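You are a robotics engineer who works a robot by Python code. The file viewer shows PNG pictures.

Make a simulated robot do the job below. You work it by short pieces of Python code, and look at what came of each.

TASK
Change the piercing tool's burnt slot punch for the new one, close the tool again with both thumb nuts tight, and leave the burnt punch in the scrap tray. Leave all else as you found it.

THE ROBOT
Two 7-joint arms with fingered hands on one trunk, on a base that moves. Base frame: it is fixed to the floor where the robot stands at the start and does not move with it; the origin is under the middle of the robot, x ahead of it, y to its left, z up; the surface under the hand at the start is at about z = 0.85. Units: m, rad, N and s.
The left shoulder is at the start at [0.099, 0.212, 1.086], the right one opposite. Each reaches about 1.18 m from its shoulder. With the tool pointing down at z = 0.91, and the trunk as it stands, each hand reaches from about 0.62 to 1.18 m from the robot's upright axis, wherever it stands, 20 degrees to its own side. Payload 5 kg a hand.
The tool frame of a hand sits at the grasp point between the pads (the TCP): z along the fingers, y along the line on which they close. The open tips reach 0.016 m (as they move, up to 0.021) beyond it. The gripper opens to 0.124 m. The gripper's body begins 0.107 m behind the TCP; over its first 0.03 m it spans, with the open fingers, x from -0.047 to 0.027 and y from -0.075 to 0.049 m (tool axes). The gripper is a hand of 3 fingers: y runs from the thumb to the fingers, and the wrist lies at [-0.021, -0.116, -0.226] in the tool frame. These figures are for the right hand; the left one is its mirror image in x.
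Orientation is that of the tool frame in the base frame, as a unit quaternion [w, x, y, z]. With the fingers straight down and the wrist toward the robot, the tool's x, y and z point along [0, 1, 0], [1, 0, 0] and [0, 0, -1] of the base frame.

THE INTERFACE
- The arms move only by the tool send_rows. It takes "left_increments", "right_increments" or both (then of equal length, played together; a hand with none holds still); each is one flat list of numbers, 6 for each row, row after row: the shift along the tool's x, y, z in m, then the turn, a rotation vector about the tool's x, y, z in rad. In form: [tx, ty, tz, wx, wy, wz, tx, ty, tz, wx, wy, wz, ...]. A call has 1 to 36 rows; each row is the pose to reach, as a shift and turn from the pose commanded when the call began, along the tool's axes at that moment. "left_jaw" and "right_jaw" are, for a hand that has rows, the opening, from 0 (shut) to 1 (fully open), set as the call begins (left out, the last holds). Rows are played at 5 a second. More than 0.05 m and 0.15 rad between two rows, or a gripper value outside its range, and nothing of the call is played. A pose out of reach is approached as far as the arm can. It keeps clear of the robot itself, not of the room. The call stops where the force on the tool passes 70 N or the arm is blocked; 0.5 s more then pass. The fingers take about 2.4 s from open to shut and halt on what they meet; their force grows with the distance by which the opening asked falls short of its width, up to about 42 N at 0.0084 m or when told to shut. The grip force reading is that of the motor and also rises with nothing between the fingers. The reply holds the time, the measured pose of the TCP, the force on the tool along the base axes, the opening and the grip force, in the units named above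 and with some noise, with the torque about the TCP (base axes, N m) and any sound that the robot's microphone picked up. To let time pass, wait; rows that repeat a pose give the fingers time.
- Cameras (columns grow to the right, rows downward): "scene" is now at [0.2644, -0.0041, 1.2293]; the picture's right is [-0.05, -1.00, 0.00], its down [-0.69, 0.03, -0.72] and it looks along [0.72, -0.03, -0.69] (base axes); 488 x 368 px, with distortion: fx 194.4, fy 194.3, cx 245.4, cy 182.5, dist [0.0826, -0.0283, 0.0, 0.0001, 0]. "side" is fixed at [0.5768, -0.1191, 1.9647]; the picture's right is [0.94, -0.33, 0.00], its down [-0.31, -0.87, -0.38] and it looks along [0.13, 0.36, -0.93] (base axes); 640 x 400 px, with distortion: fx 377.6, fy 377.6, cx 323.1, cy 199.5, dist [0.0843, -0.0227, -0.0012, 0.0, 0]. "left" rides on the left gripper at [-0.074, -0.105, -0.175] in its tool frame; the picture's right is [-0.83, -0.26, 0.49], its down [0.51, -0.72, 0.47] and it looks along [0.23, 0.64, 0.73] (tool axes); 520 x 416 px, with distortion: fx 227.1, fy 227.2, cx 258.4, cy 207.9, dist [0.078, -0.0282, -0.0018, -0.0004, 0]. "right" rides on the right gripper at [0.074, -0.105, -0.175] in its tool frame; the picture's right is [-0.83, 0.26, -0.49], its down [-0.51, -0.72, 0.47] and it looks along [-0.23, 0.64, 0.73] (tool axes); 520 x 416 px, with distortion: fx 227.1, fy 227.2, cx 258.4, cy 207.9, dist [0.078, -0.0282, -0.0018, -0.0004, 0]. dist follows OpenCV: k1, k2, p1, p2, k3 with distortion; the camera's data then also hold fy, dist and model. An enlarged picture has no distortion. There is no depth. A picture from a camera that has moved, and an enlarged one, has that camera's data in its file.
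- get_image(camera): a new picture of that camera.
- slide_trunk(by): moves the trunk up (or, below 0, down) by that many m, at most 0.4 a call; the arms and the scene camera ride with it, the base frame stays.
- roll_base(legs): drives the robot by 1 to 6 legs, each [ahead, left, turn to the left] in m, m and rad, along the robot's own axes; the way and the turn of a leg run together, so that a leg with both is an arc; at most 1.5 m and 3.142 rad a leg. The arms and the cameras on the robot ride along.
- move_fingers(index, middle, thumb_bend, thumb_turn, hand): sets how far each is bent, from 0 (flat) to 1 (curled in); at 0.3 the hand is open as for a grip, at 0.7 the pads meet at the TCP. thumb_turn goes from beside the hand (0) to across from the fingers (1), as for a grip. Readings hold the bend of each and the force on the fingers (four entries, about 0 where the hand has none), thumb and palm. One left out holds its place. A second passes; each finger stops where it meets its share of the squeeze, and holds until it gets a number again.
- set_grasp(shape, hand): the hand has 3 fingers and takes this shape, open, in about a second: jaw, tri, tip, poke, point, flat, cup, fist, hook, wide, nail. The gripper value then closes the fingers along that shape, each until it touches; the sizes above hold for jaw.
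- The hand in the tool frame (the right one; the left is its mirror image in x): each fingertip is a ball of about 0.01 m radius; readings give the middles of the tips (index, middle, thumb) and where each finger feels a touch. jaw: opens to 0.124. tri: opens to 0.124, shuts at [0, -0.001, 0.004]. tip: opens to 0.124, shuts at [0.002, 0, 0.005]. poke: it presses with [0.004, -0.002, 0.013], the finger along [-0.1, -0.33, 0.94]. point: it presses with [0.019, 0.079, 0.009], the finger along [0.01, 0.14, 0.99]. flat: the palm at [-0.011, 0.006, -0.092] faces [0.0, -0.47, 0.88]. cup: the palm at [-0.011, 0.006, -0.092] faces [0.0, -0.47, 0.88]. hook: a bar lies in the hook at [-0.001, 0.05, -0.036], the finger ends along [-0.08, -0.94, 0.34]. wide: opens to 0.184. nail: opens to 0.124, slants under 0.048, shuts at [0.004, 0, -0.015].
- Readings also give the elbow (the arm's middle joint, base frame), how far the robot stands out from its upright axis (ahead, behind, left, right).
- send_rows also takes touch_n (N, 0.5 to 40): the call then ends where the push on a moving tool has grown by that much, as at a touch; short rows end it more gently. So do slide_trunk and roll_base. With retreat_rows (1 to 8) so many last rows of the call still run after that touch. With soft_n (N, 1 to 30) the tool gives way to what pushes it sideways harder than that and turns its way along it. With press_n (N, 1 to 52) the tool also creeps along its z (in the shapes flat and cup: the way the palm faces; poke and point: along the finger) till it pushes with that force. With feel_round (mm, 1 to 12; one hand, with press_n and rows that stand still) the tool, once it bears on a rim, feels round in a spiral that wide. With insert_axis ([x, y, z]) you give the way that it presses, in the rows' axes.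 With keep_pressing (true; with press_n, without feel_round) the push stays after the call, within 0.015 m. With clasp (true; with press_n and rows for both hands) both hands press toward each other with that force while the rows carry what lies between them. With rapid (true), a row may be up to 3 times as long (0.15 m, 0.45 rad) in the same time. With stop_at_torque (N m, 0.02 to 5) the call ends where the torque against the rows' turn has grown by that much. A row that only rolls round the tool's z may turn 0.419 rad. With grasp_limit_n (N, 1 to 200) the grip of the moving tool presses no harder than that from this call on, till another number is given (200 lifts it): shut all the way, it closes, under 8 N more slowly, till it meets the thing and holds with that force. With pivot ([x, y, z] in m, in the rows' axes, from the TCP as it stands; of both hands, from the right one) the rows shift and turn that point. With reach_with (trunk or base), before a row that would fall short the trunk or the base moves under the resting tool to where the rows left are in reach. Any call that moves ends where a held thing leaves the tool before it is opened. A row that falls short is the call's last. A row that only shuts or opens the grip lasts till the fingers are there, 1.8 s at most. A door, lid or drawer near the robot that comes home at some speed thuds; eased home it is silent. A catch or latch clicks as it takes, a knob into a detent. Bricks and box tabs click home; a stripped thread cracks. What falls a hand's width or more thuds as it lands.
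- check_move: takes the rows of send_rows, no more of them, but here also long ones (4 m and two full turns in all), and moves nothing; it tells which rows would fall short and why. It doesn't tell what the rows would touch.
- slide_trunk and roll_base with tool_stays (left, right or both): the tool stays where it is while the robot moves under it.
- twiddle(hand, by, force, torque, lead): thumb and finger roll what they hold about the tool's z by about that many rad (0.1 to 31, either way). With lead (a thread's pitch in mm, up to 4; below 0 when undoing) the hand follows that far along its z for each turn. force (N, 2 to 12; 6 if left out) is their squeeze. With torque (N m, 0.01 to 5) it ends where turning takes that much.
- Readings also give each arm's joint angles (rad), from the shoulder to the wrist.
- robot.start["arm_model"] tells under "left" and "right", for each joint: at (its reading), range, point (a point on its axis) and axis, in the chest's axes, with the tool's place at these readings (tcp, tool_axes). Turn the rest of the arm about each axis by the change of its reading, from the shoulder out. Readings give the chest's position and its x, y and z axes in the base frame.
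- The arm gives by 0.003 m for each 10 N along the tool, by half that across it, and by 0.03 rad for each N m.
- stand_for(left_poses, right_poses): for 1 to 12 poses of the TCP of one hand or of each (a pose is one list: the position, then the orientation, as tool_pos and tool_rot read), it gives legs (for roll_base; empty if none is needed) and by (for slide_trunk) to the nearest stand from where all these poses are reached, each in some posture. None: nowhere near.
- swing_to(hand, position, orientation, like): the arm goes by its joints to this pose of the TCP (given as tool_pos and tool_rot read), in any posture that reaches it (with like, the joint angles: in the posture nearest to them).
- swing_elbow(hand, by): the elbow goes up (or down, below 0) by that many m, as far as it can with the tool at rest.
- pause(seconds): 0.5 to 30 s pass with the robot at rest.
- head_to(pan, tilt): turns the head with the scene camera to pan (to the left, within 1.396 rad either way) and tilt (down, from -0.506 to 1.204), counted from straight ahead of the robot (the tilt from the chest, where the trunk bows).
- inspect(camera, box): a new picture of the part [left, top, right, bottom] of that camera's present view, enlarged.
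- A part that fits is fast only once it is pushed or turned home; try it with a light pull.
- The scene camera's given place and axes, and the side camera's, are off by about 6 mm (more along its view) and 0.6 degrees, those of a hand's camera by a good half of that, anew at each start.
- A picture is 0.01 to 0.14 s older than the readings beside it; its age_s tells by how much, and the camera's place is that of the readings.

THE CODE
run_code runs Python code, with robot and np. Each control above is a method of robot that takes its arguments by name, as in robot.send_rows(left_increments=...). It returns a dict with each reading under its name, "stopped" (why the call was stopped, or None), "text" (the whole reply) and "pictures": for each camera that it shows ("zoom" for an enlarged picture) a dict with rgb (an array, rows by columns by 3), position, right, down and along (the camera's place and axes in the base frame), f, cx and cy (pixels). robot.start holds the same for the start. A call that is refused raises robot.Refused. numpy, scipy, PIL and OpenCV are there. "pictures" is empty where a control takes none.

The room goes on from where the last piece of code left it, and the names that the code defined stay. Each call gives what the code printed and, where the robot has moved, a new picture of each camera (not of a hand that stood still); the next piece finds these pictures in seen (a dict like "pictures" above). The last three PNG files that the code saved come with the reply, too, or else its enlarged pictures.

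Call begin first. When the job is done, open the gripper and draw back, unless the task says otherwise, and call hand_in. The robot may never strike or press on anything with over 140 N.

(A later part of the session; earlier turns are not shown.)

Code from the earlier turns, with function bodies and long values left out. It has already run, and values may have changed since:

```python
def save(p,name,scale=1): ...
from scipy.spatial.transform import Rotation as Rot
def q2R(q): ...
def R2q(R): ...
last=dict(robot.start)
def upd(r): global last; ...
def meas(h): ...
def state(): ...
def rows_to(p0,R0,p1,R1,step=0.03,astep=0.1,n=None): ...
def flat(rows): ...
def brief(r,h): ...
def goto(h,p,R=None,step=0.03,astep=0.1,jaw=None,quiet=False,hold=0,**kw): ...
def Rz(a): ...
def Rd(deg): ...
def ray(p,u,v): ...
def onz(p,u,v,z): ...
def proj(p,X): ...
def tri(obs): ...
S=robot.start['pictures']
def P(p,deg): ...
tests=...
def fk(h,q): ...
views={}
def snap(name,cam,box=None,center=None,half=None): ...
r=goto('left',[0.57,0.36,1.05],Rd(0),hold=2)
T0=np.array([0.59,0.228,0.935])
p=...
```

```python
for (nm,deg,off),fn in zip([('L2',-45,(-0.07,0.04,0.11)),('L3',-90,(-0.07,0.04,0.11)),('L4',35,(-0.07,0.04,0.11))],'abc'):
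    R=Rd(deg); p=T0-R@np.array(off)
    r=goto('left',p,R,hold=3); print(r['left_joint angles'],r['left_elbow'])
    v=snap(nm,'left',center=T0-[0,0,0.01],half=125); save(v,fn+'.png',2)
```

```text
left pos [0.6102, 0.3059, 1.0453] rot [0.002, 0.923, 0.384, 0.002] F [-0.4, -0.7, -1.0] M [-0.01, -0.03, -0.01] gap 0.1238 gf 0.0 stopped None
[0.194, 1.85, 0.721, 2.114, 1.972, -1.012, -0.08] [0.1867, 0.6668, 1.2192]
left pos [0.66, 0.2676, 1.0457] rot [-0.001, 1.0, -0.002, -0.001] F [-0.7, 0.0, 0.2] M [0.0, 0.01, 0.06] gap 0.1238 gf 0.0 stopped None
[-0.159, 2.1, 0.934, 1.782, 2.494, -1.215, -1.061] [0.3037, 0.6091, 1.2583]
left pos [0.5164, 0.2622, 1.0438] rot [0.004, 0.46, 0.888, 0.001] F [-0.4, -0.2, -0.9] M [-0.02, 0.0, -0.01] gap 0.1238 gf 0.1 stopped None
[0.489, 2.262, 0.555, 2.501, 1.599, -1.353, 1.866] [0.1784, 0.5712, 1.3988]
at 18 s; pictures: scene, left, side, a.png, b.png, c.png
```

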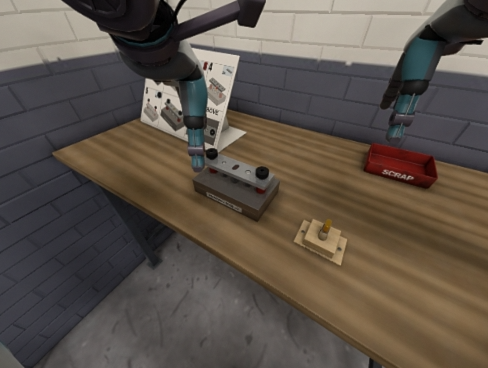

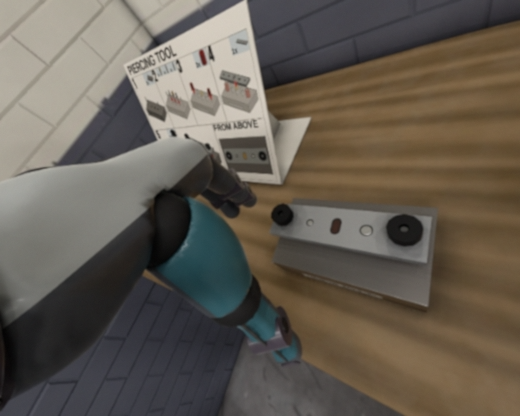

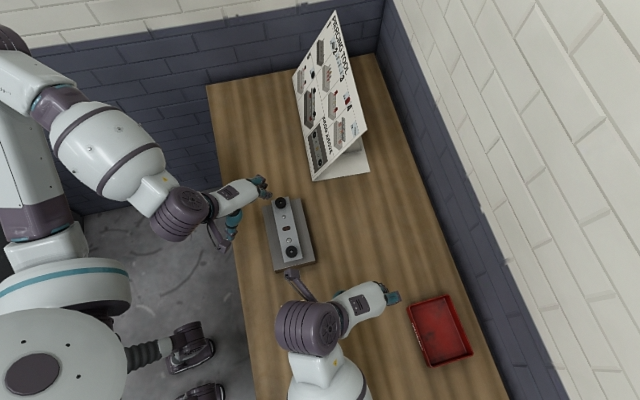

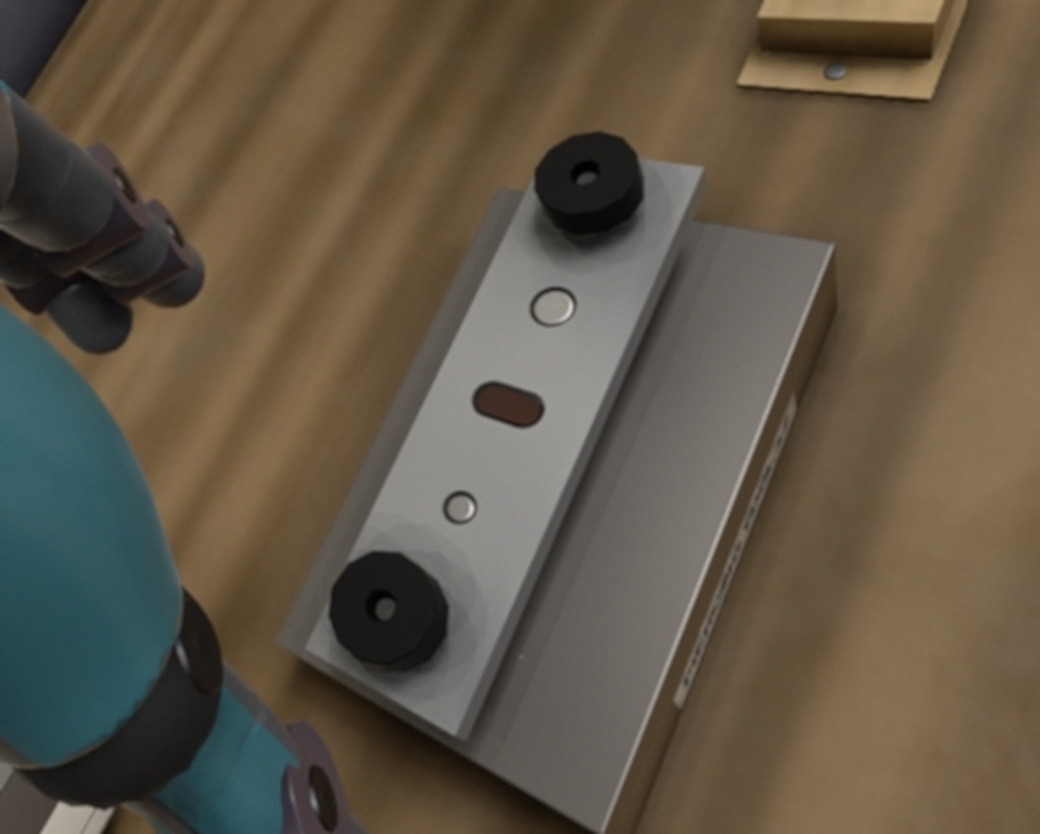

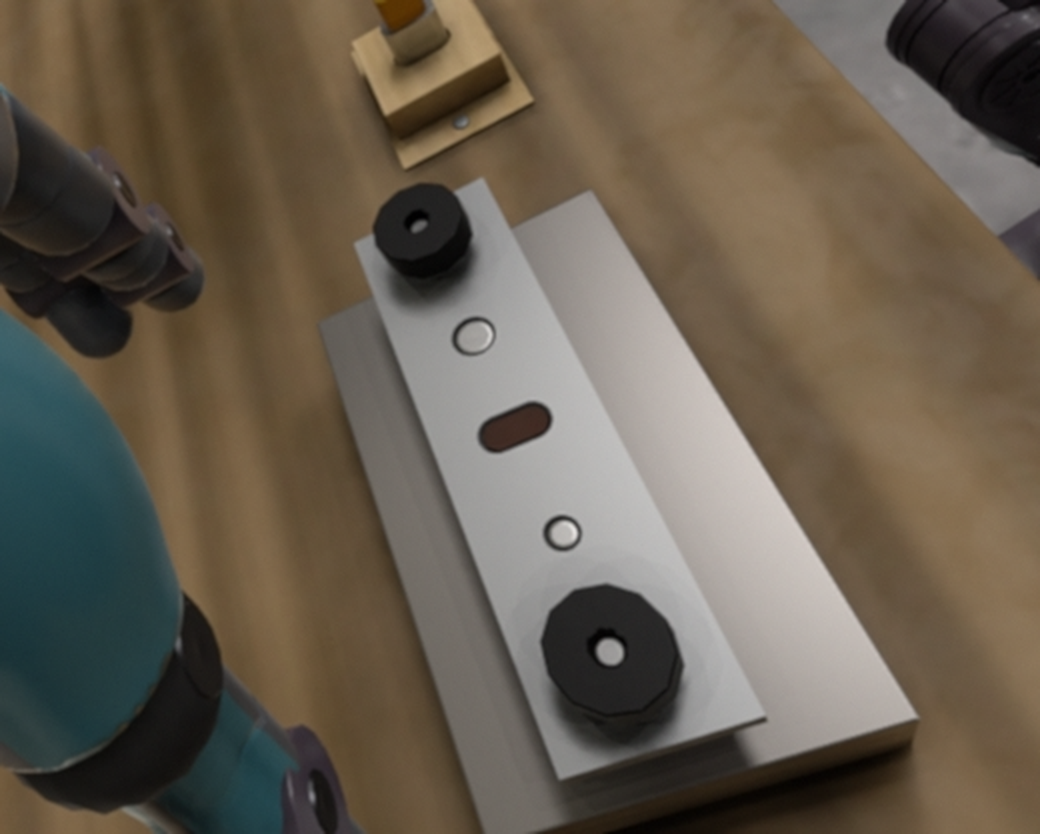

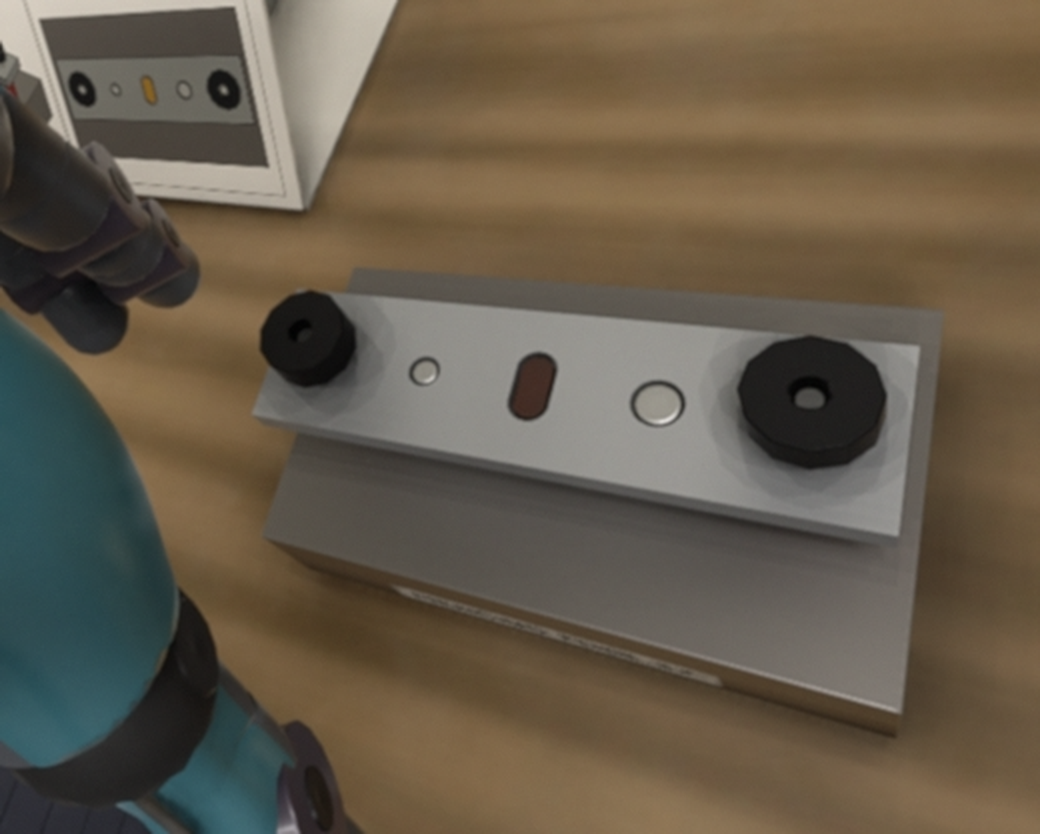

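```python
from scipy.optimize import least_squares
OBS={
'L1':dict(hS=(412.5,438.5),slot=(530,390),hB=(656.5,336.5),pNL=(267,587),pNR=(963,310),pFL=(213,447),pFR=(818,178),bNL=(327,721),bFL=(212,425),bFR=(743,181),gNR=(997,532),nL=(281,463),nR=(813,234)),
'L2':dict(hS=(460,507),slot=(508.5,404),hB=(553,306),pNL=(460,736),pNR=(703,167),pFL=(305,651),bNR=(834,243),bFR=(499,190),bFL=(277,641),nL=(383,605),nR=(587,173),gNR=(838,303),scL=(835,71),wFL=(738,85),wNL=(930,99)),
'L3':dict(hS=(562.5,532.5),slot=(515,427),hB=(474,336),pNL=(766,717),pFL=(560,779),pNR=(483,178),pFR=(355,244),bNR=(590,191),bFR=(319,323),bNL=(919,717),nL=(607,648),nR=(418,221),scL=(461,121),wFL=(405,168),wNL=(534,101)),
'L4':dict(hS=(425,371),slot=(533,386),hB=(658,403),pNL=(253,413),pNR=(898,534),pFR=(920,346),bFL=(355,268),bFR=(943,312),bNR=(902,712),bNL=(265,537),gNR=(894,738),nL=(301,330),nR=(810,393)),
}
CAL={'left':np.zeros(6),'right':np.zeros(6),'scene':np.zeros(6),'side':np.zeros(6)}
def corr(p,c=None,e=None):
    if c is None: c=CAL[p['cam']]
    M=np.array([p['right'],p['down'],p['along']],float).T
    U,_,Vt=np.linalg.svd(M); M=U@Vt
    q=dict(p); c=c+(0 if e is None else e)
    q['position']=np.array(p['position'])+M@c[:3]
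    M=M@Rot.from_rotvec(c[3:]).as_matrix()
    q['right'],q['down'],q['along']=M.T
    return q
def px(uv,s=2): return (np.array(uv,float)+0.5)/s-0.5
def bundle(OBS,cams=('left',),verbose=True):
    names=sorted({k for v in OBS.values() for k in v if sum(k in w for w in OBS.values())>=2}); vs=list(OBS)
    X0=[tri([(corr(views[v]),*px(OBS[v][k])) for v in vs if k in OBS[v]])[0] for k in names]
    nc=len(cams)
    def un(x): return {c:x[6*i:6*i+6] for i,c in enumerate(cams)},x[6*nc:6*nc+6*len(vs)].reshape(-1,6),x[6*nc+6*len(vs):].reshape(-1,3)
    def f(x):
        C,E,X=un(x); res=[]
        for i,v in enumerate(vs):
            q=corr(views[v],C[views[v]['cam']],E[i])
            for k,uv in OBS[v].items():
                if k in names: res+=list((proj(q,X[names.index(k)])-px(uv))/0.6)
        for c in cams: res+=list(C[c]/(np.r_[[0.003]*3,[0.006]*3]*(1 if c in('left','right') else 2)))
        res+=list((E/np.r_[[0.0004]*3,[0.0015]*3]).ravel())
        return np.array(res)
    s=least_squares(f,np.r_[np.concatenate([CAL[c] for c in cams]),np.zeros(6*len(vs)),np.ravel(X0)],x_scale=0.001,loss='soft_l1',f_scale=2)
    C,E,X=un(s.x); cov=np.linalg.inv(s.jac.T@s.jac); sd=np.sqrt(np.diag(cov)); Cs,Es,Xs=un(sd)
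    if verbose:
        print('rms',np.sqrt(np.mean(s.fun**2)),'max',np.abs(s.fun).max())
        for c in cams: print(c,C[c],'+-',Cs[c])
        print(E)
        for k,x,e in zip(names,X,Xs): print(k,x,e)
    return C,dict(zip(names,X))
C,X=bundle(OBS)
```

```text
rms 0.5965096078331089 max 2.2687422988139856
left [-0.0024 -0.002   0.0032 -0.0026  0.0011  0.0017] +- [0.0019 0.002  0.0028 0.004  0.0031 0.0044]
[[ 0.      0.0004  0.0003 -0.0017 -0.0005  0.0013]
 [-0.0005  0.0001 -0.0003  0.0008 -0.0003  0.0012]
 [ 0.0001 -0.0004  0.      0.001   0.0003 -0.0004]
 [ 0.0003 -0.0001 -0.     -0.0004  0.0007 -0.0023]]
bFL [0.6657 0.3218 0.8995] [0.0014 0.0012 0.0054]
bFR [0.6472 0.1247 0.8985] [0.0012 0.0015 0.0052]
bNL [0.5481 0.3336 0.898 ] [0.0009 0.0012 0.0051]
bNR [0.5293 0.1359 0.8978] [0.001  0.0014 0.0051]
gNR [0.5287 0.1366 0.8568] [0.001  0.0014 0.0056]
hB [0.5944 0.1936 0.9403] [0.0006 0.0007 0.0047]
hS [0.6014 0.265  0.9405] [0.0006 0.0005 0.0047]
nL [0.605  0.3026 0.9607] [0.0006 0.0008 0.0045]
nR [0.5904 0.1558 0.9608] [0.0007 0.0011 0.0045]
pFL [0.6326 0.3213 0.9408] [0.0009 0.001  0.0048]
pFR [0.6144 0.1325 0.9402] [0.0009 0.0013 0.0047]
pNL [0.5813 0.3261 0.939 ] [0.0007 0.001  0.0047]
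pNR [0.5632 0.1377 0.9406] [0.0008 0.0013 0.0047]
scL [0.5484 0.0345 0.8604] [0.0014 0.0034 0.0063]
slot [0.5978 0.2293 0.9403] [0.0006 0.0005 0.0047]
wFL [0.5824 0.0394 0.8579] [0.0014 0.0034 0.0064]
wNL [0.5159 0.0452 0.8569] [0.0015 0.0033 0.0063]
at 18 s; pictures: none, as the robot has not moved
```

```python
CAL['left']=C['left']
def Rtilt(deg,pitch,roll=0): return Rd(deg)@Rot.from_rotvec([np.radians(pitch),0,0]).as_matrix()@Rot.from_rotvec([0,np.radians(roll),0]).as_matrix()
def chk(h,p,R,n=4):
    p0,R0=meas(h); return robot.check_move(**{h+'_increments':flat(rows_to(p0,R0,p,R,n=n))})['text']
def body(h,p,R):
    s=-1 if h=='left' else 1
    return dict(wrist=p+R@np.array([-0.021*s,-0.116,-0.226]),cam=p+R@np.array([0.074*s,-0.105,-0.175]))
T0=np.array([0.597,0.229,0.935])
for deg,pi,ro in [(-45,-30,0),(-20,30,0),(-20,0,25)]:
    R=Rtilt(deg,pi,ro); p=T0-R@np.array((-0.07,0.04,0.14))
    print(deg,pi,ro,p,R[:,2],body('left',p,R)); print(chk('left',p,R))
print(tri([(S['side'],367,131),(S['scene'],91,55)]))
```

```text
-45 -30 0 [0.5725 0.3525 1.0362] [ 0.3536 -0.3536 -0.866 ] {'wrist': array([0.4364, 0.5183, 1.174 ]), 'cam': array([0.394 , 0.4263, 1.1353])}
left hand would fall short: row 1, 2, 3, 4 (row 1: joint 4 at its end (1 is at the shoulder); short by 0.021 m and 0.297 rad; another posture of the arm reaches the last pose; with reach_with the robot looks for a place from which the rows are in reach)
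left fingertips at the last pose, as now bent (base frame): [[0.612, 0.301, 1.068], [0.63, 0.318, 1.067], [0.529, 0.396, 0.999]]
-20 30 0 [0.6542 0.2827 1.0762] [-0.4698  0.171  -0.866 ] {'wrist': array([0.6731, 0.2981, 1.33  ]), 'cam': array([0.6256, 0.2143, 1.2803])}
every row is in reach
left fingertips at the last pose, as now bent (base frame): [[0.707, 0.253, 1.036], [0.715, 0.277, 1.035], [0.595, 0.304, 1.11]]
-20 0 25 [0.5609 0.2467 1.0915] [ 0.1445  0.3971 -0.9063] {'wrist': array([0.4257, 0.2145, 1.3052]), 'cam': array([0.414 , 0.1501, 1.2188])}
every row is in reach
left fingertips at the last pose, as now bent (base frame): [[0.626, 0.216, 1.083], [0.634, 0.238, 1.093], [0.494, 0.272, 1.09]]
(array([0.8688, 0.3541, 1.1089]), [0.0025, 0.0025])
at 18 s; pictures: scene, side
```

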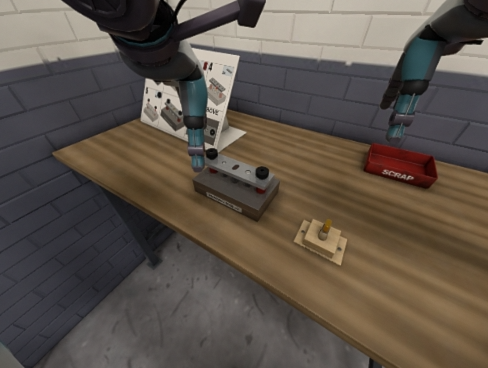

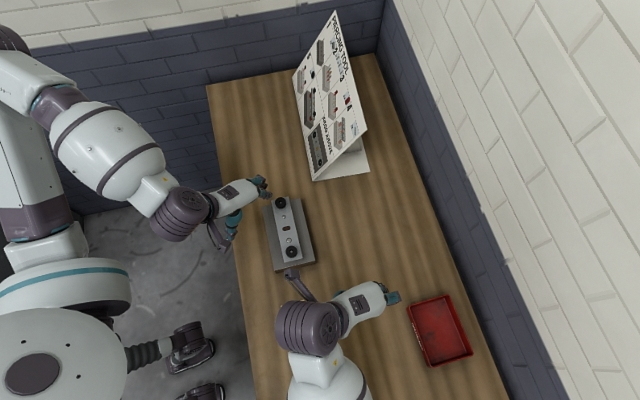

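```python
R=Rtilt(-20,30,0); p=T0-R@np.array((-0.07,0.04,0.14))
r=goto('left',p,R,hold=3); print(r['left_joint angles'],r['left_elbow'])
v=snap('L5','left',center=T0-[0,0,0.01],half=115); save(v,'a.png',2)
r=goto('left',[0.61,0.33,1.07],Rd(-50),hold=0); print(r['left_joint angles'],r['left_elbow'])
R=Rtilt(-55,-32,0); p=T0-R@np.array((-0.07,0.04,0.14)); print(p,body('left',p,R)); t=chk('left',p,R); print(t)
if t.startswith('every'):
    r=goto('left',p,R,hold=3); print(r['left_joint angles'],r['left_elbow'])
    v=snap('L6','left',center=T0-[0,0,0.01],half=100); save(v,'b.png',2)
```

```text
left pos [0.6541, 0.2811, 1.0758] rot [-0.214, 0.792, 0.552, -0.151] F [0.0, -0.5, 0.4] M [0.03, 0.02, 0.03] gap 0.1237 gf 0.1 stopped None
[0.037, 2.307, 0.768, 1.794, 2.122, -1.36, 0.325] [0.3108, 0.5531, 1.3549]
left pos [0.6105, 0.3305, 1.0698] rot [-0.001, 0.94, 0.341, 0.002] F [0.5, 0.1, 0.8] M [-0.04, 0.01, 0.0] gap 0.1237 gf 0.0 stopped None
[0.12, 1.817, 0.855, 2.035, 2.058, -1.129, -0.237] [0.1886, 0.6681, 1.1998]
[0.5923 0.3577 1.0325] {'wrist': array([0.4844, 0.5484, 1.1627]), 'cam': array([0.4274, 0.4642, 1.1253])}
every row is in reach
left fingertips at the last pose, as now bent (base frame): [[0.621, 0.302, 1.067], [0.641, 0.316, 1.066], [0.557, 0.407, 0.993]]
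left pos [0.5928, 0.3573, 1.0315] rot [0.263, 0.916, 0.293, 0.081] F [0.5, 0.0, 0.1] M [0.03, 0.01, -0.01] gap 0.1237 gf 0.0 stopped None
[0.12, 1.379, 0.806, 2.112, 2.241, -0.871, -0.672] [0.0895, 0.6872, 1.0174]
at 25 s; pictures: scene, left, side, a.png, b.png
```

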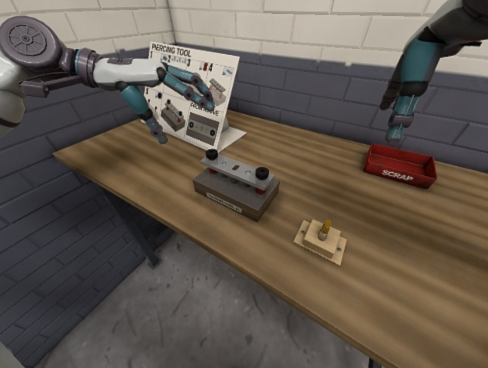

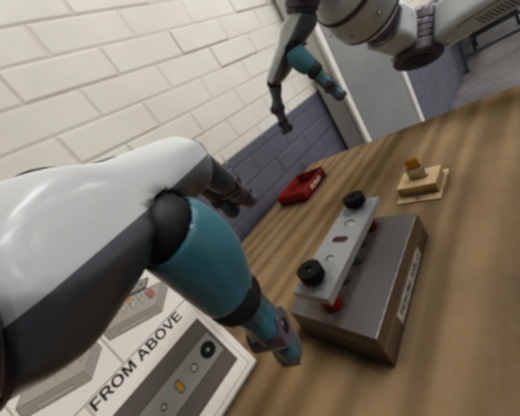

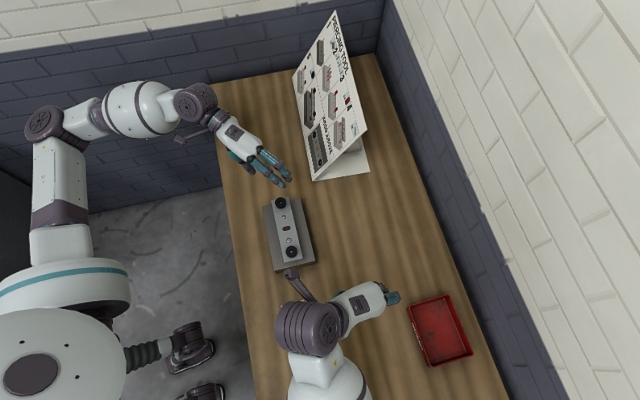

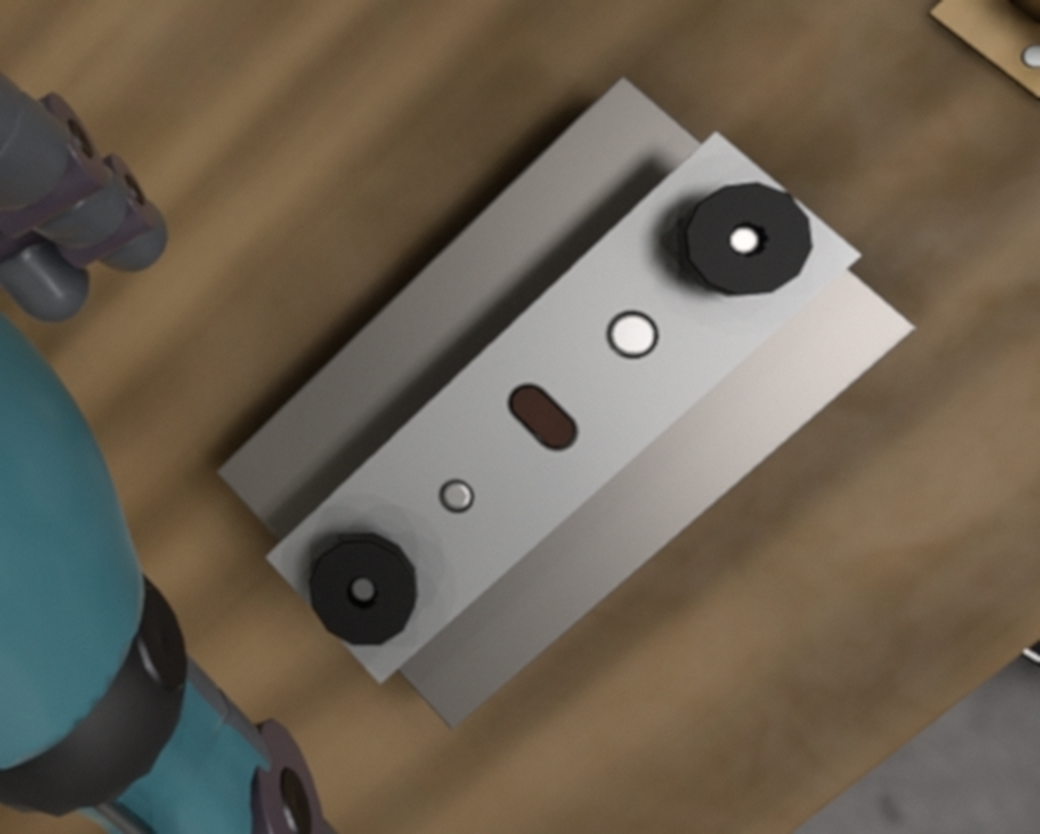

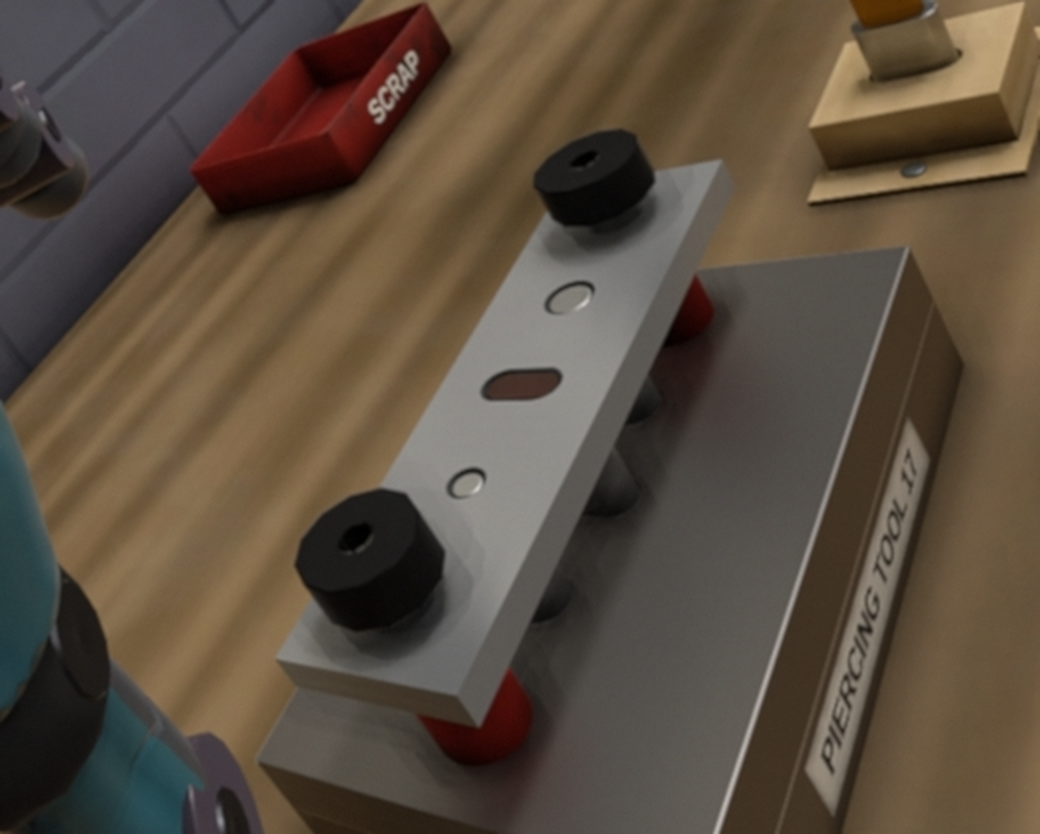

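```python
OBS['L5']=dict(hS=(456.5,495.5),slot=(543,416.5),hB=(632.5,334),pNL=(381,684),pNR=(861,256),pFL=(266,557),pFR=(716,131),bNL=(452,728),bNR=(915,326),bFL=(217,471),bFR=(623,77),nL=(362.5,592),nR=(748,239),wFL=(930,13))
OBS['L6']=dict(hS=(466.5,483),slot=(522,384),hB=(570,298),pNL=(459,695),pNR=(721,160),pFL=(276,659),bNR=(907,247),bFL=(259,760),gNR=(964,364),nL=(356,538),nR=(584,160),scL=(913,170),wFL=(807,202),wNL=(1026,173))
C,X=bundle(OBS); CAL['left']=C['left']
v=snap('L6n','left',center=X['nL']-[0,0,0.01],half=44); save(v,'a.png',2)
r=goto('left',[0.53,0.50,1.08],Rd(0)); print(r['left_joint angles'],r['left_elbow'])
for deg,pi in [(0,0),(45,0),(85,0),(55,-30),(20,30)]:
    R=Rtilt(deg,pi,0); p=T0-R@np.array((0.07,0.04,0.13))
    print(deg,pi,p,body('right',p,R)); print(chk('right',p,R,8))
```

```text
rms 0.6436817579060129 max 2.73415878472008
left [-0.0027 -0.0012  0.0026 -0.0033  0.0037  0.0048] +- [0.0012 0.0009 0.0023 0.0027 0.0022 0.0023]
[[ 0.0001  0.0001  0.0006 -0.0007 -0.0011  0.0018]
 [-0.0003 -0.0002 -0.0001  0.002   0.0001  0.0009]
 [-0.     -0.0008  0.0002  0.0019 -0.0001 -0.0005]
 [ 0.0005 -0.0002 -0.0001 -0.0001  0.0017 -0.0018]
 [-0.0001  0.0006 -0.0001 -0.003   0.0002 -0.0004]
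 [-0.0001  0.0003 -0.0003 -0.0006 -0.0004  0.0003]]
bFL [0.6676 0.3222 0.8944] [0.0009 0.0008 0.0012]
bFR [0.6472 0.123  0.8949] [0.0008 0.0011 0.0014]
bNL [0.548  0.3345 0.8943] [0.0007 0.0008 0.0014]
bNR [0.5282 0.1347 0.8948] [0.0007 0.001  0.0012]
gNR [0.5277 0.1349 0.8508] [0.0007 0.001  0.0015]
hB [0.5943 0.1926 0.9371] [0.0005 0.0006 0.0011]
hS [0.6017 0.2648 0.9371] [0.0005 0.0005 0.001 ]
nL [0.6055 0.3028 0.958 ] [0.0005 0.0006 0.001 ]
nR [0.5902 0.1547 0.9582] [0.0005 0.0008 0.001 ]
pFL [0.6336 0.3214 0.937 ] [0.0007 0.0008 0.001 ]
pFR [0.6143 0.1309 0.937 ] [0.0006 0.001  0.0011]
pNL [0.5813 0.3265 0.9369] [0.0006 0.0008 0.001 ]
pNR [0.5624 0.1365 0.9377] [0.0006 0.0009 0.0011]
scL [0.5472 0.0304 0.8542] [0.0009 0.0021 0.0018]
slot [0.5978 0.2287 0.9372] [0.0005 0.0005 0.001 ]
wFL [0.5817 0.0367 0.8534] [0.0008 0.0018 0.0017]
wNL [0.5143 0.042  0.8515] [0.0009 0.002  0.0017]
left pos [0.5291, 0.5011, 1.0806] rot [0.004, 0.708, 0.707, 0.001] F [-0.8, 0.5, -0.1] M [-0.01, 0.0, -0.03] gap 0.1237 gf 0.1 stopped None
[0.056, 1.424, 1.218, 2.175, 1.529, -1.587, 0.466] [0.0885, 0.6867, 1.0493]
0 0 [0.557 0.159 1.065] {'wrist': array([0.441, 0.138, 1.291]), 'cam': array([0.452, 0.233, 1.24 ])}
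every row is in reach
right fingertips at the last pose, as now bent (base frame): [[0.628, 0.169, 1.062], [0.628, 0.144, 1.061], [0.485, 0.16, 1.064]]
45 0 [0.6182 0.1512 1.065 ] {'wrist': array([0.551 , 0.0543, 1.291 ]), 'cam': array([0.4916, 0.1293, 1.24  ])}
every row is in reach
right fingertips at the last pose, as now bent (base frame): [[0.662, 0.208, 1.062], [0.679, 0.191, 1.061], [0.567, 0.101, 1.064]]
85 0 [0.6632 0.1831 1.065 ] {'wrist': array([0.6741, 0.0657, 1.291 ]), 'cam': array([0.5804, 0.0849, 1.24  ])}
every row is in reach
right fingertips at the last pose, as now bent (base frame): [[0.66, 0.255, 1.062], [0.685, 0.253, 1.061], [0.657, 0.112, 1.064]]
55 -30 [0.5972 0.1072 1.0276] {'wrist': array([ 0.492 , -0.0797,  1.1653]), 'cam': array([0.4342, 0.0035, 1.1266])}
every row is in reach
right fingertips at the last pose, as now bent (base frame): [[0.626, 0.165, 1.061], [0.647, 0.151, 1.06], [0.562, 0.058, 0.991]]
20 30 [0.6495 0.1736 1.0676] {'wrist': array([0.6684, 0.1582, 1.3213]), 'cam': array([0.6209, 0.242 , 1.2716])}
every row is in reach
right fingertips at the last pose, as now bent (base frame): [[0.702, 0.203, 1.03], [0.71, 0.179, 1.029], [0.59, 0.153, 1.103]]
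at 28 s; pictures: scene, left, side, a.png
```

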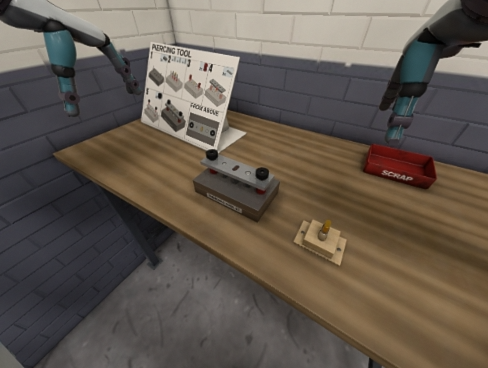

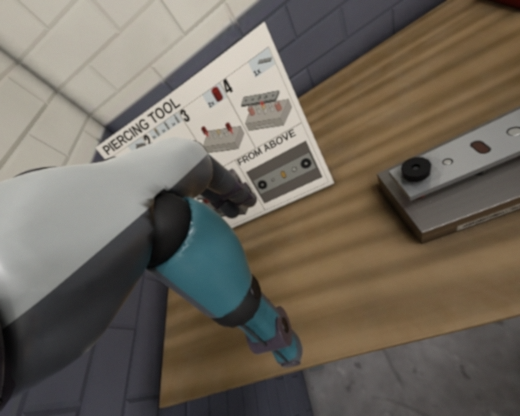

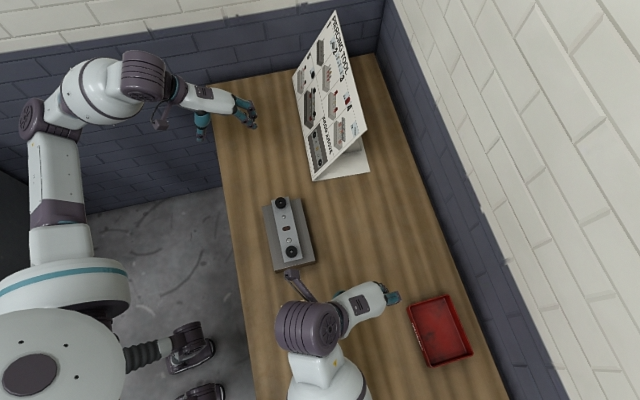

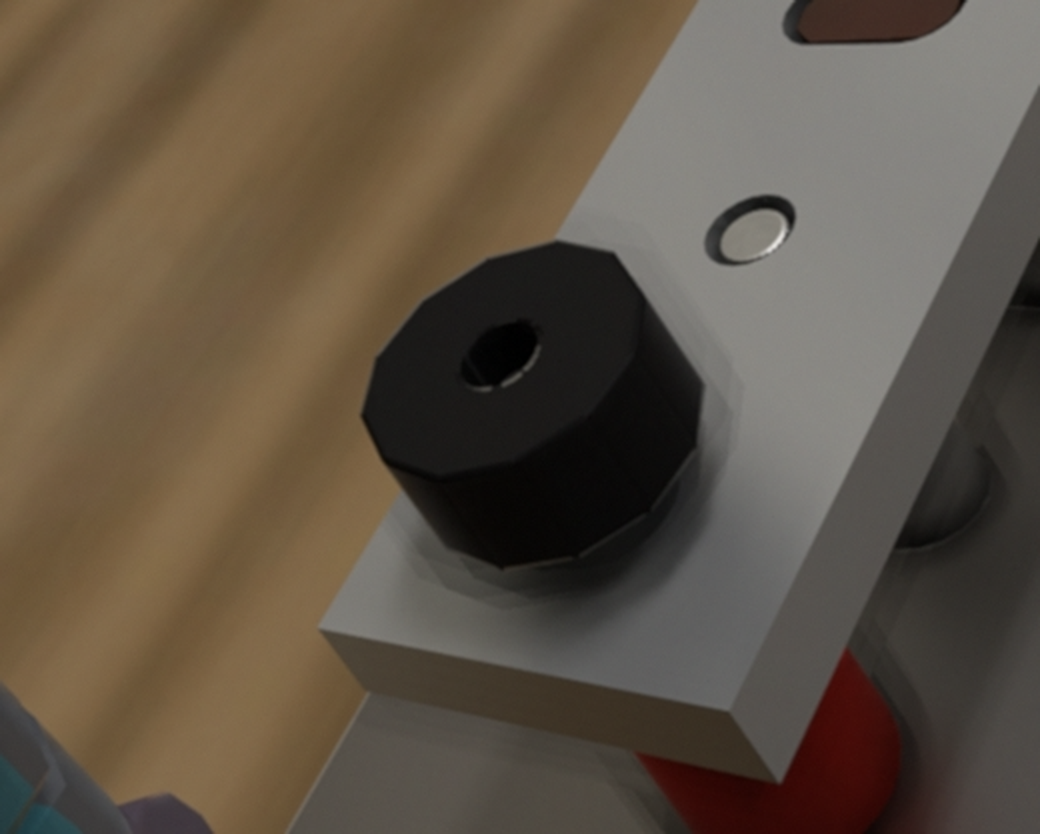

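```python
for (nm,deg,pi),fn in zip([('R1',20,30),('R2',85,0),('R3',55,-30)],'abc'):
    R=Rtilt(deg,pi,0); p=T0-R@np.array((0.07,0.04,0.13))
    r=goto('right',p,R,hold=3); print(r['right_joint angles'],r['right_elbow'])
    v=snap(nm,'right',center=T0-[0,0,0.01],half=120); save(v,fn+'.png',2)
```

```text
right pos [0.6474, 0.1755, 1.0673] rot [-0.146, 0.554, 0.792, -0.212] F [-0.2, 0.5, -0.3] M [-0.01, 0.02, -0.01] gap 0.124 gf 0.1 stopped None
[2.435, 0.168, -1.377, 1.522, 1.686, -1.749, 1.031] [0.5615, -0.2562, 1.2066]
right pos [0.6666, 0.1808, 1.0661] rot [-0.001, 0.042, 0.999, 0.002] F [-0.2, 0.7, 0.2] M [0.01, 0.0, -0.01] gap 0.124 gf 0.2 stopped None
[2.215, 0.302, -1.138, 1.665, 1.696, -1.356, -0.099] [0.5659, -0.3212, 1.1034]
right pos [0.5942, 0.1086, 1.0294] rot [0.08, 0.294, 0.92, 0.244] F [-0.8, 0.8, 0.0] M [0.01, 0.01, -0.01] gap 0.124 gf 0.1 stopped None
[1.932, 0.677, -1.066, 2.356, 0.906, -1.037, 0.756] [0.4812, -0.4861, 0.9988]
at 36 s; pictures: scene, right, side, a.png, b.png, c.png
```

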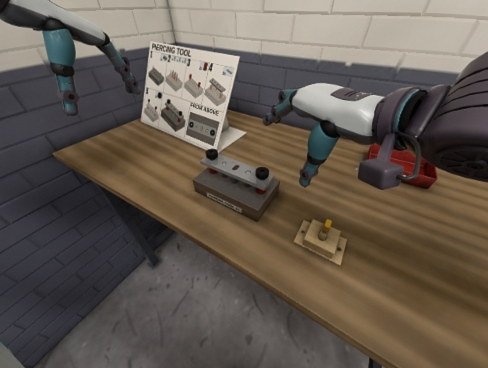

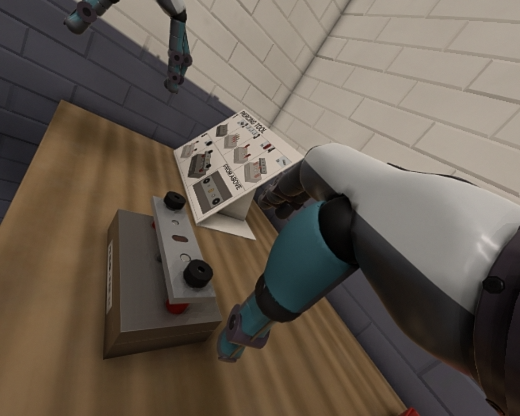

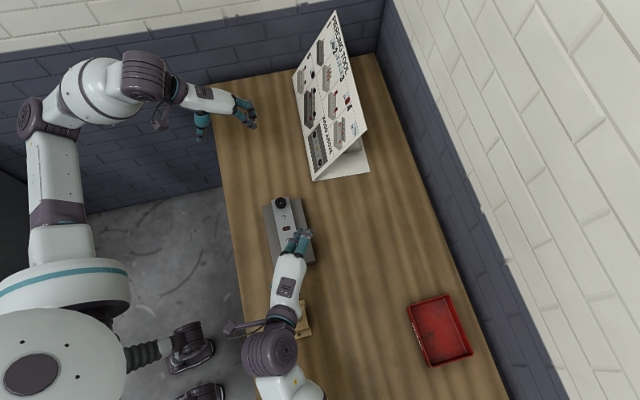

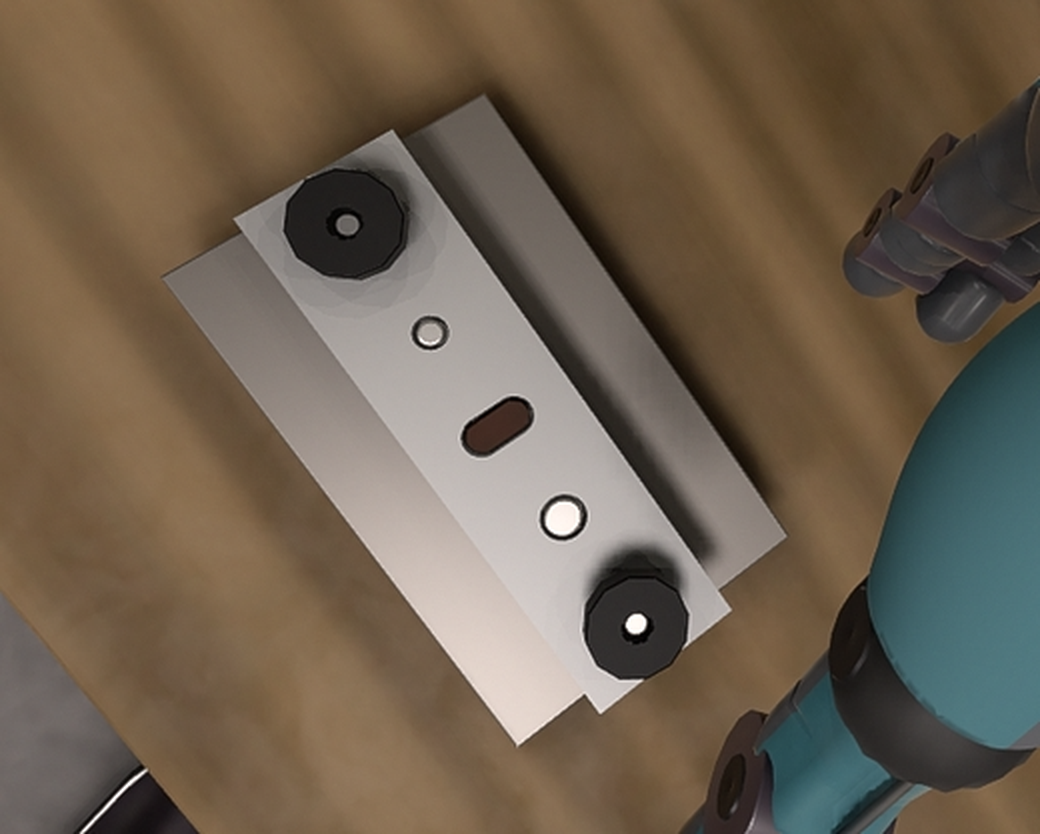

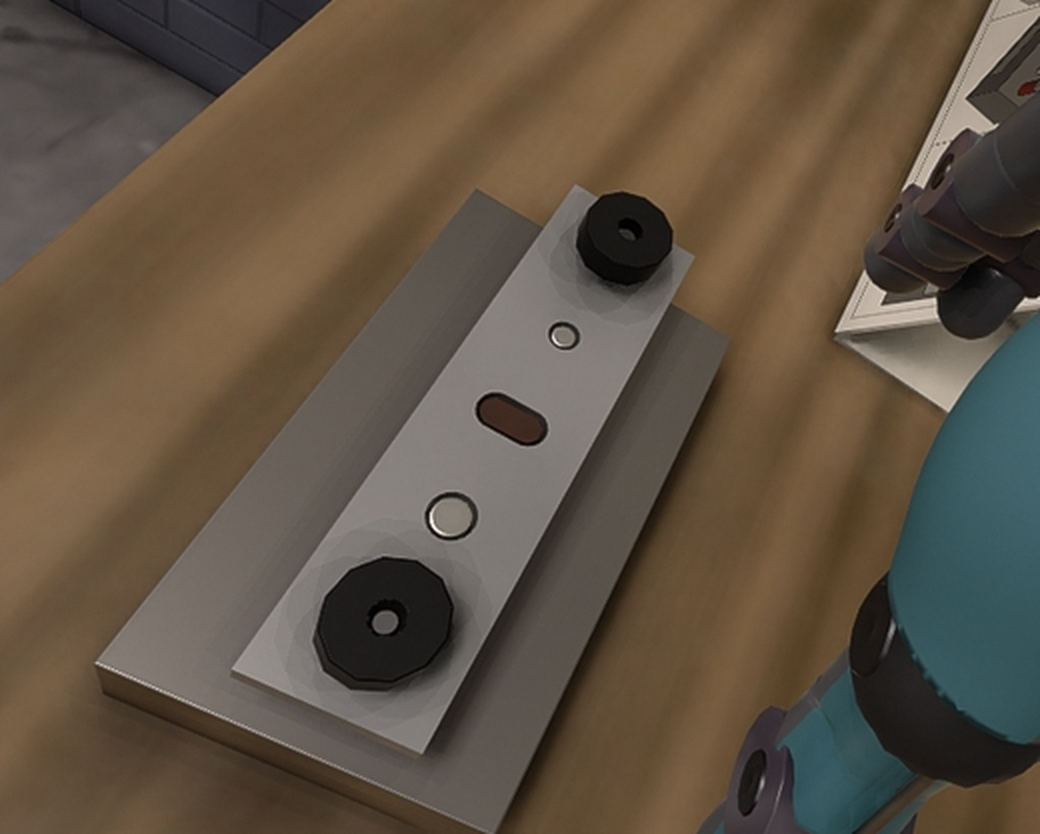

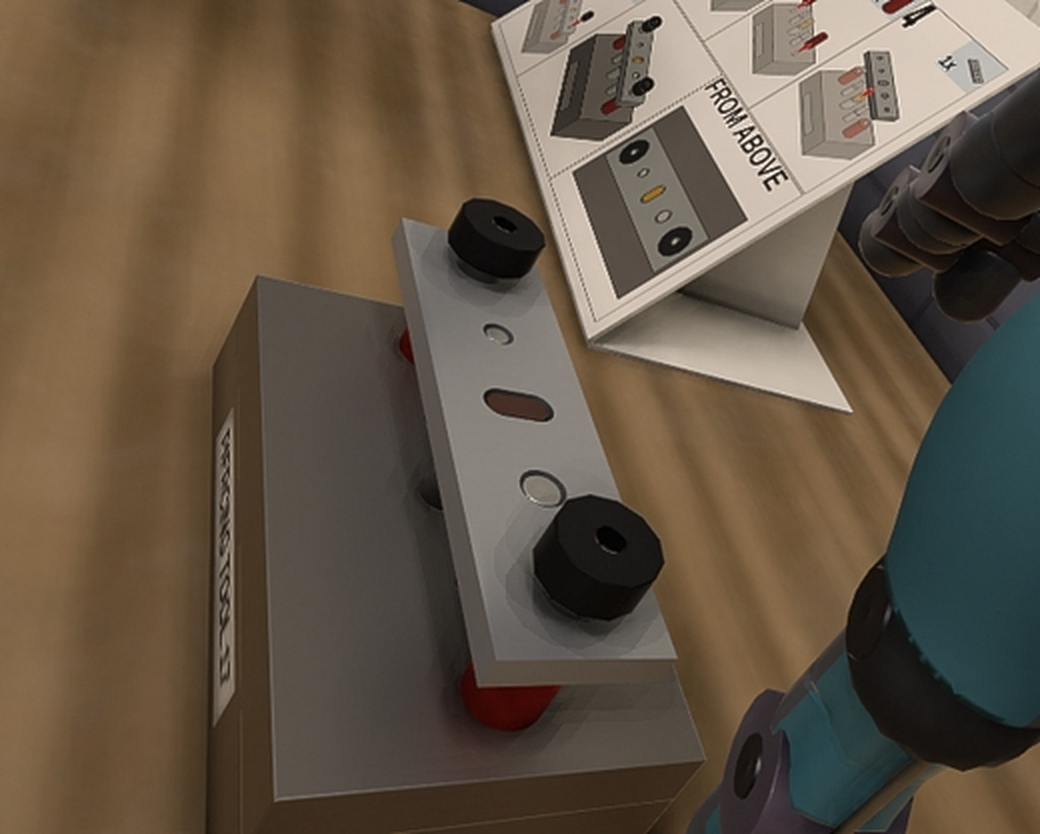

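```python
OBS['R1']=dict(hS=(430,332.5),slot=(497.5,426),hB=(563,517),pNL=(234,218),pNR=(600,714),pFL=(392,129),pFR=(732,608),bNL=(163,277),bNR=(517,746),bFL=(485,94),bFR=(788,537),nL=(344,223),nR=(637,627))
OBS['R2']=dict(hS=(564,335.5),slot=(511.5,419),hB=(451.5,515.5),pNL=(576,184),pNR=(232,670),pFL=(694,257),pFR=(423,753),bNL=(476,189),bNR=(95,663),bFL=(729,338),nL=(629,229),nR=(386.5,618),gNR=(103,694))
OBS['R3']=dict(hS=(498,334.5),slot=(518.5,405),hB=(543,488),pNL=(403,218),pNR=(496,659),pFR=(677,658),bNL=(258,276),bNR=(275,800),bFR=(705,761),nL=(505,224),nR=(611,539))
r=goto('right',[0.60,0.12,1.07],Rd(20),quiet=True)
R=Rd(0); p=T0-R@np.array((0.07,0.04,0.12)); r=goto('right',p,R,hold=3); print(r['right_joint angles'],r['right_elbow'])
v=snap('R4','right',center=T0-[0,0,0.01],half=125); save(v,'a.png',2)
N0=np.array([0.545,-0.005,0.895])
for (nm,deg,pi),fn in zip([('R5',10,25),('R6',80,0)],'bc'):
    R=Rtilt(deg,pi,0); p=N0-R@np.array((0.05,0.03,0.10)); t=chk('right',p,R,8); print(p,t)
    if t.startswith('every'):
        r=goto('right',p,R,hold=3); print(r['right_joint angles'],r['right_elbow'])
        v=snap(nm,'right',center=N0-[0,0,0.01],half=60); save(v,fn+'.png',2)
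```

```text
right pos [0.5578, 0.1579, 1.055] rot [-0.002, 0.708, 0.706, 0.002] F [0.5, 0.5, -0.2] M [0.01, -0.05, 0.0] gap 0.124 gf 0.1 stopped None
[2.557, 0.25, -1.426, 2.087, 1.356, -1.765, 1.801] [0.5387, -0.2955, 1.2546]
[ 0.5685 -0.0516  0.9983] every row is in reach
right fingertips at the last pose, as now bent (base frame): [[0.629, -0.031, 0.965], [0.634, -0.055, 0.964], [0.504, -0.062, 1.028]]
right pos [0.5691, -0.0493, 0.9994] rot [-0.136, 0.626, 0.75, -0.165] F [0.2, -0.5, -0.5] M [-0.01, 0.0, -0.03] gap 0.124 gf 0.1 stopped None
[2.36, 0.71, -1.374, 2.128, 1.634, -1.696, 1.241] [0.4783, -0.4965, 1.1606]
[ 0.589  -0.0432  0.995 ] every row is in reach
right fingertips at the last pose, as now bent (base frame): [[0.592, 0.027, 0.99], [0.617, 0.024, 0.989], [0.576, -0.115, 0.993]]
right pos [0.5879, -0.0451, 0.9951] rot [-0.002, 0.088, 0.996, 0.002] F [-0.1, -0.5, 0.4] M [0.02, -0.01, 0.05] gap 0.124 gf 0.0 stopped None
[2.098, 0.855, -1.141, 2.128, 1.778, -1.258, -0.112] [0.4358, -0.5516, 1.0693]
at 46 s; pictures: scene, right, side, a.png, b.png, c.png
```

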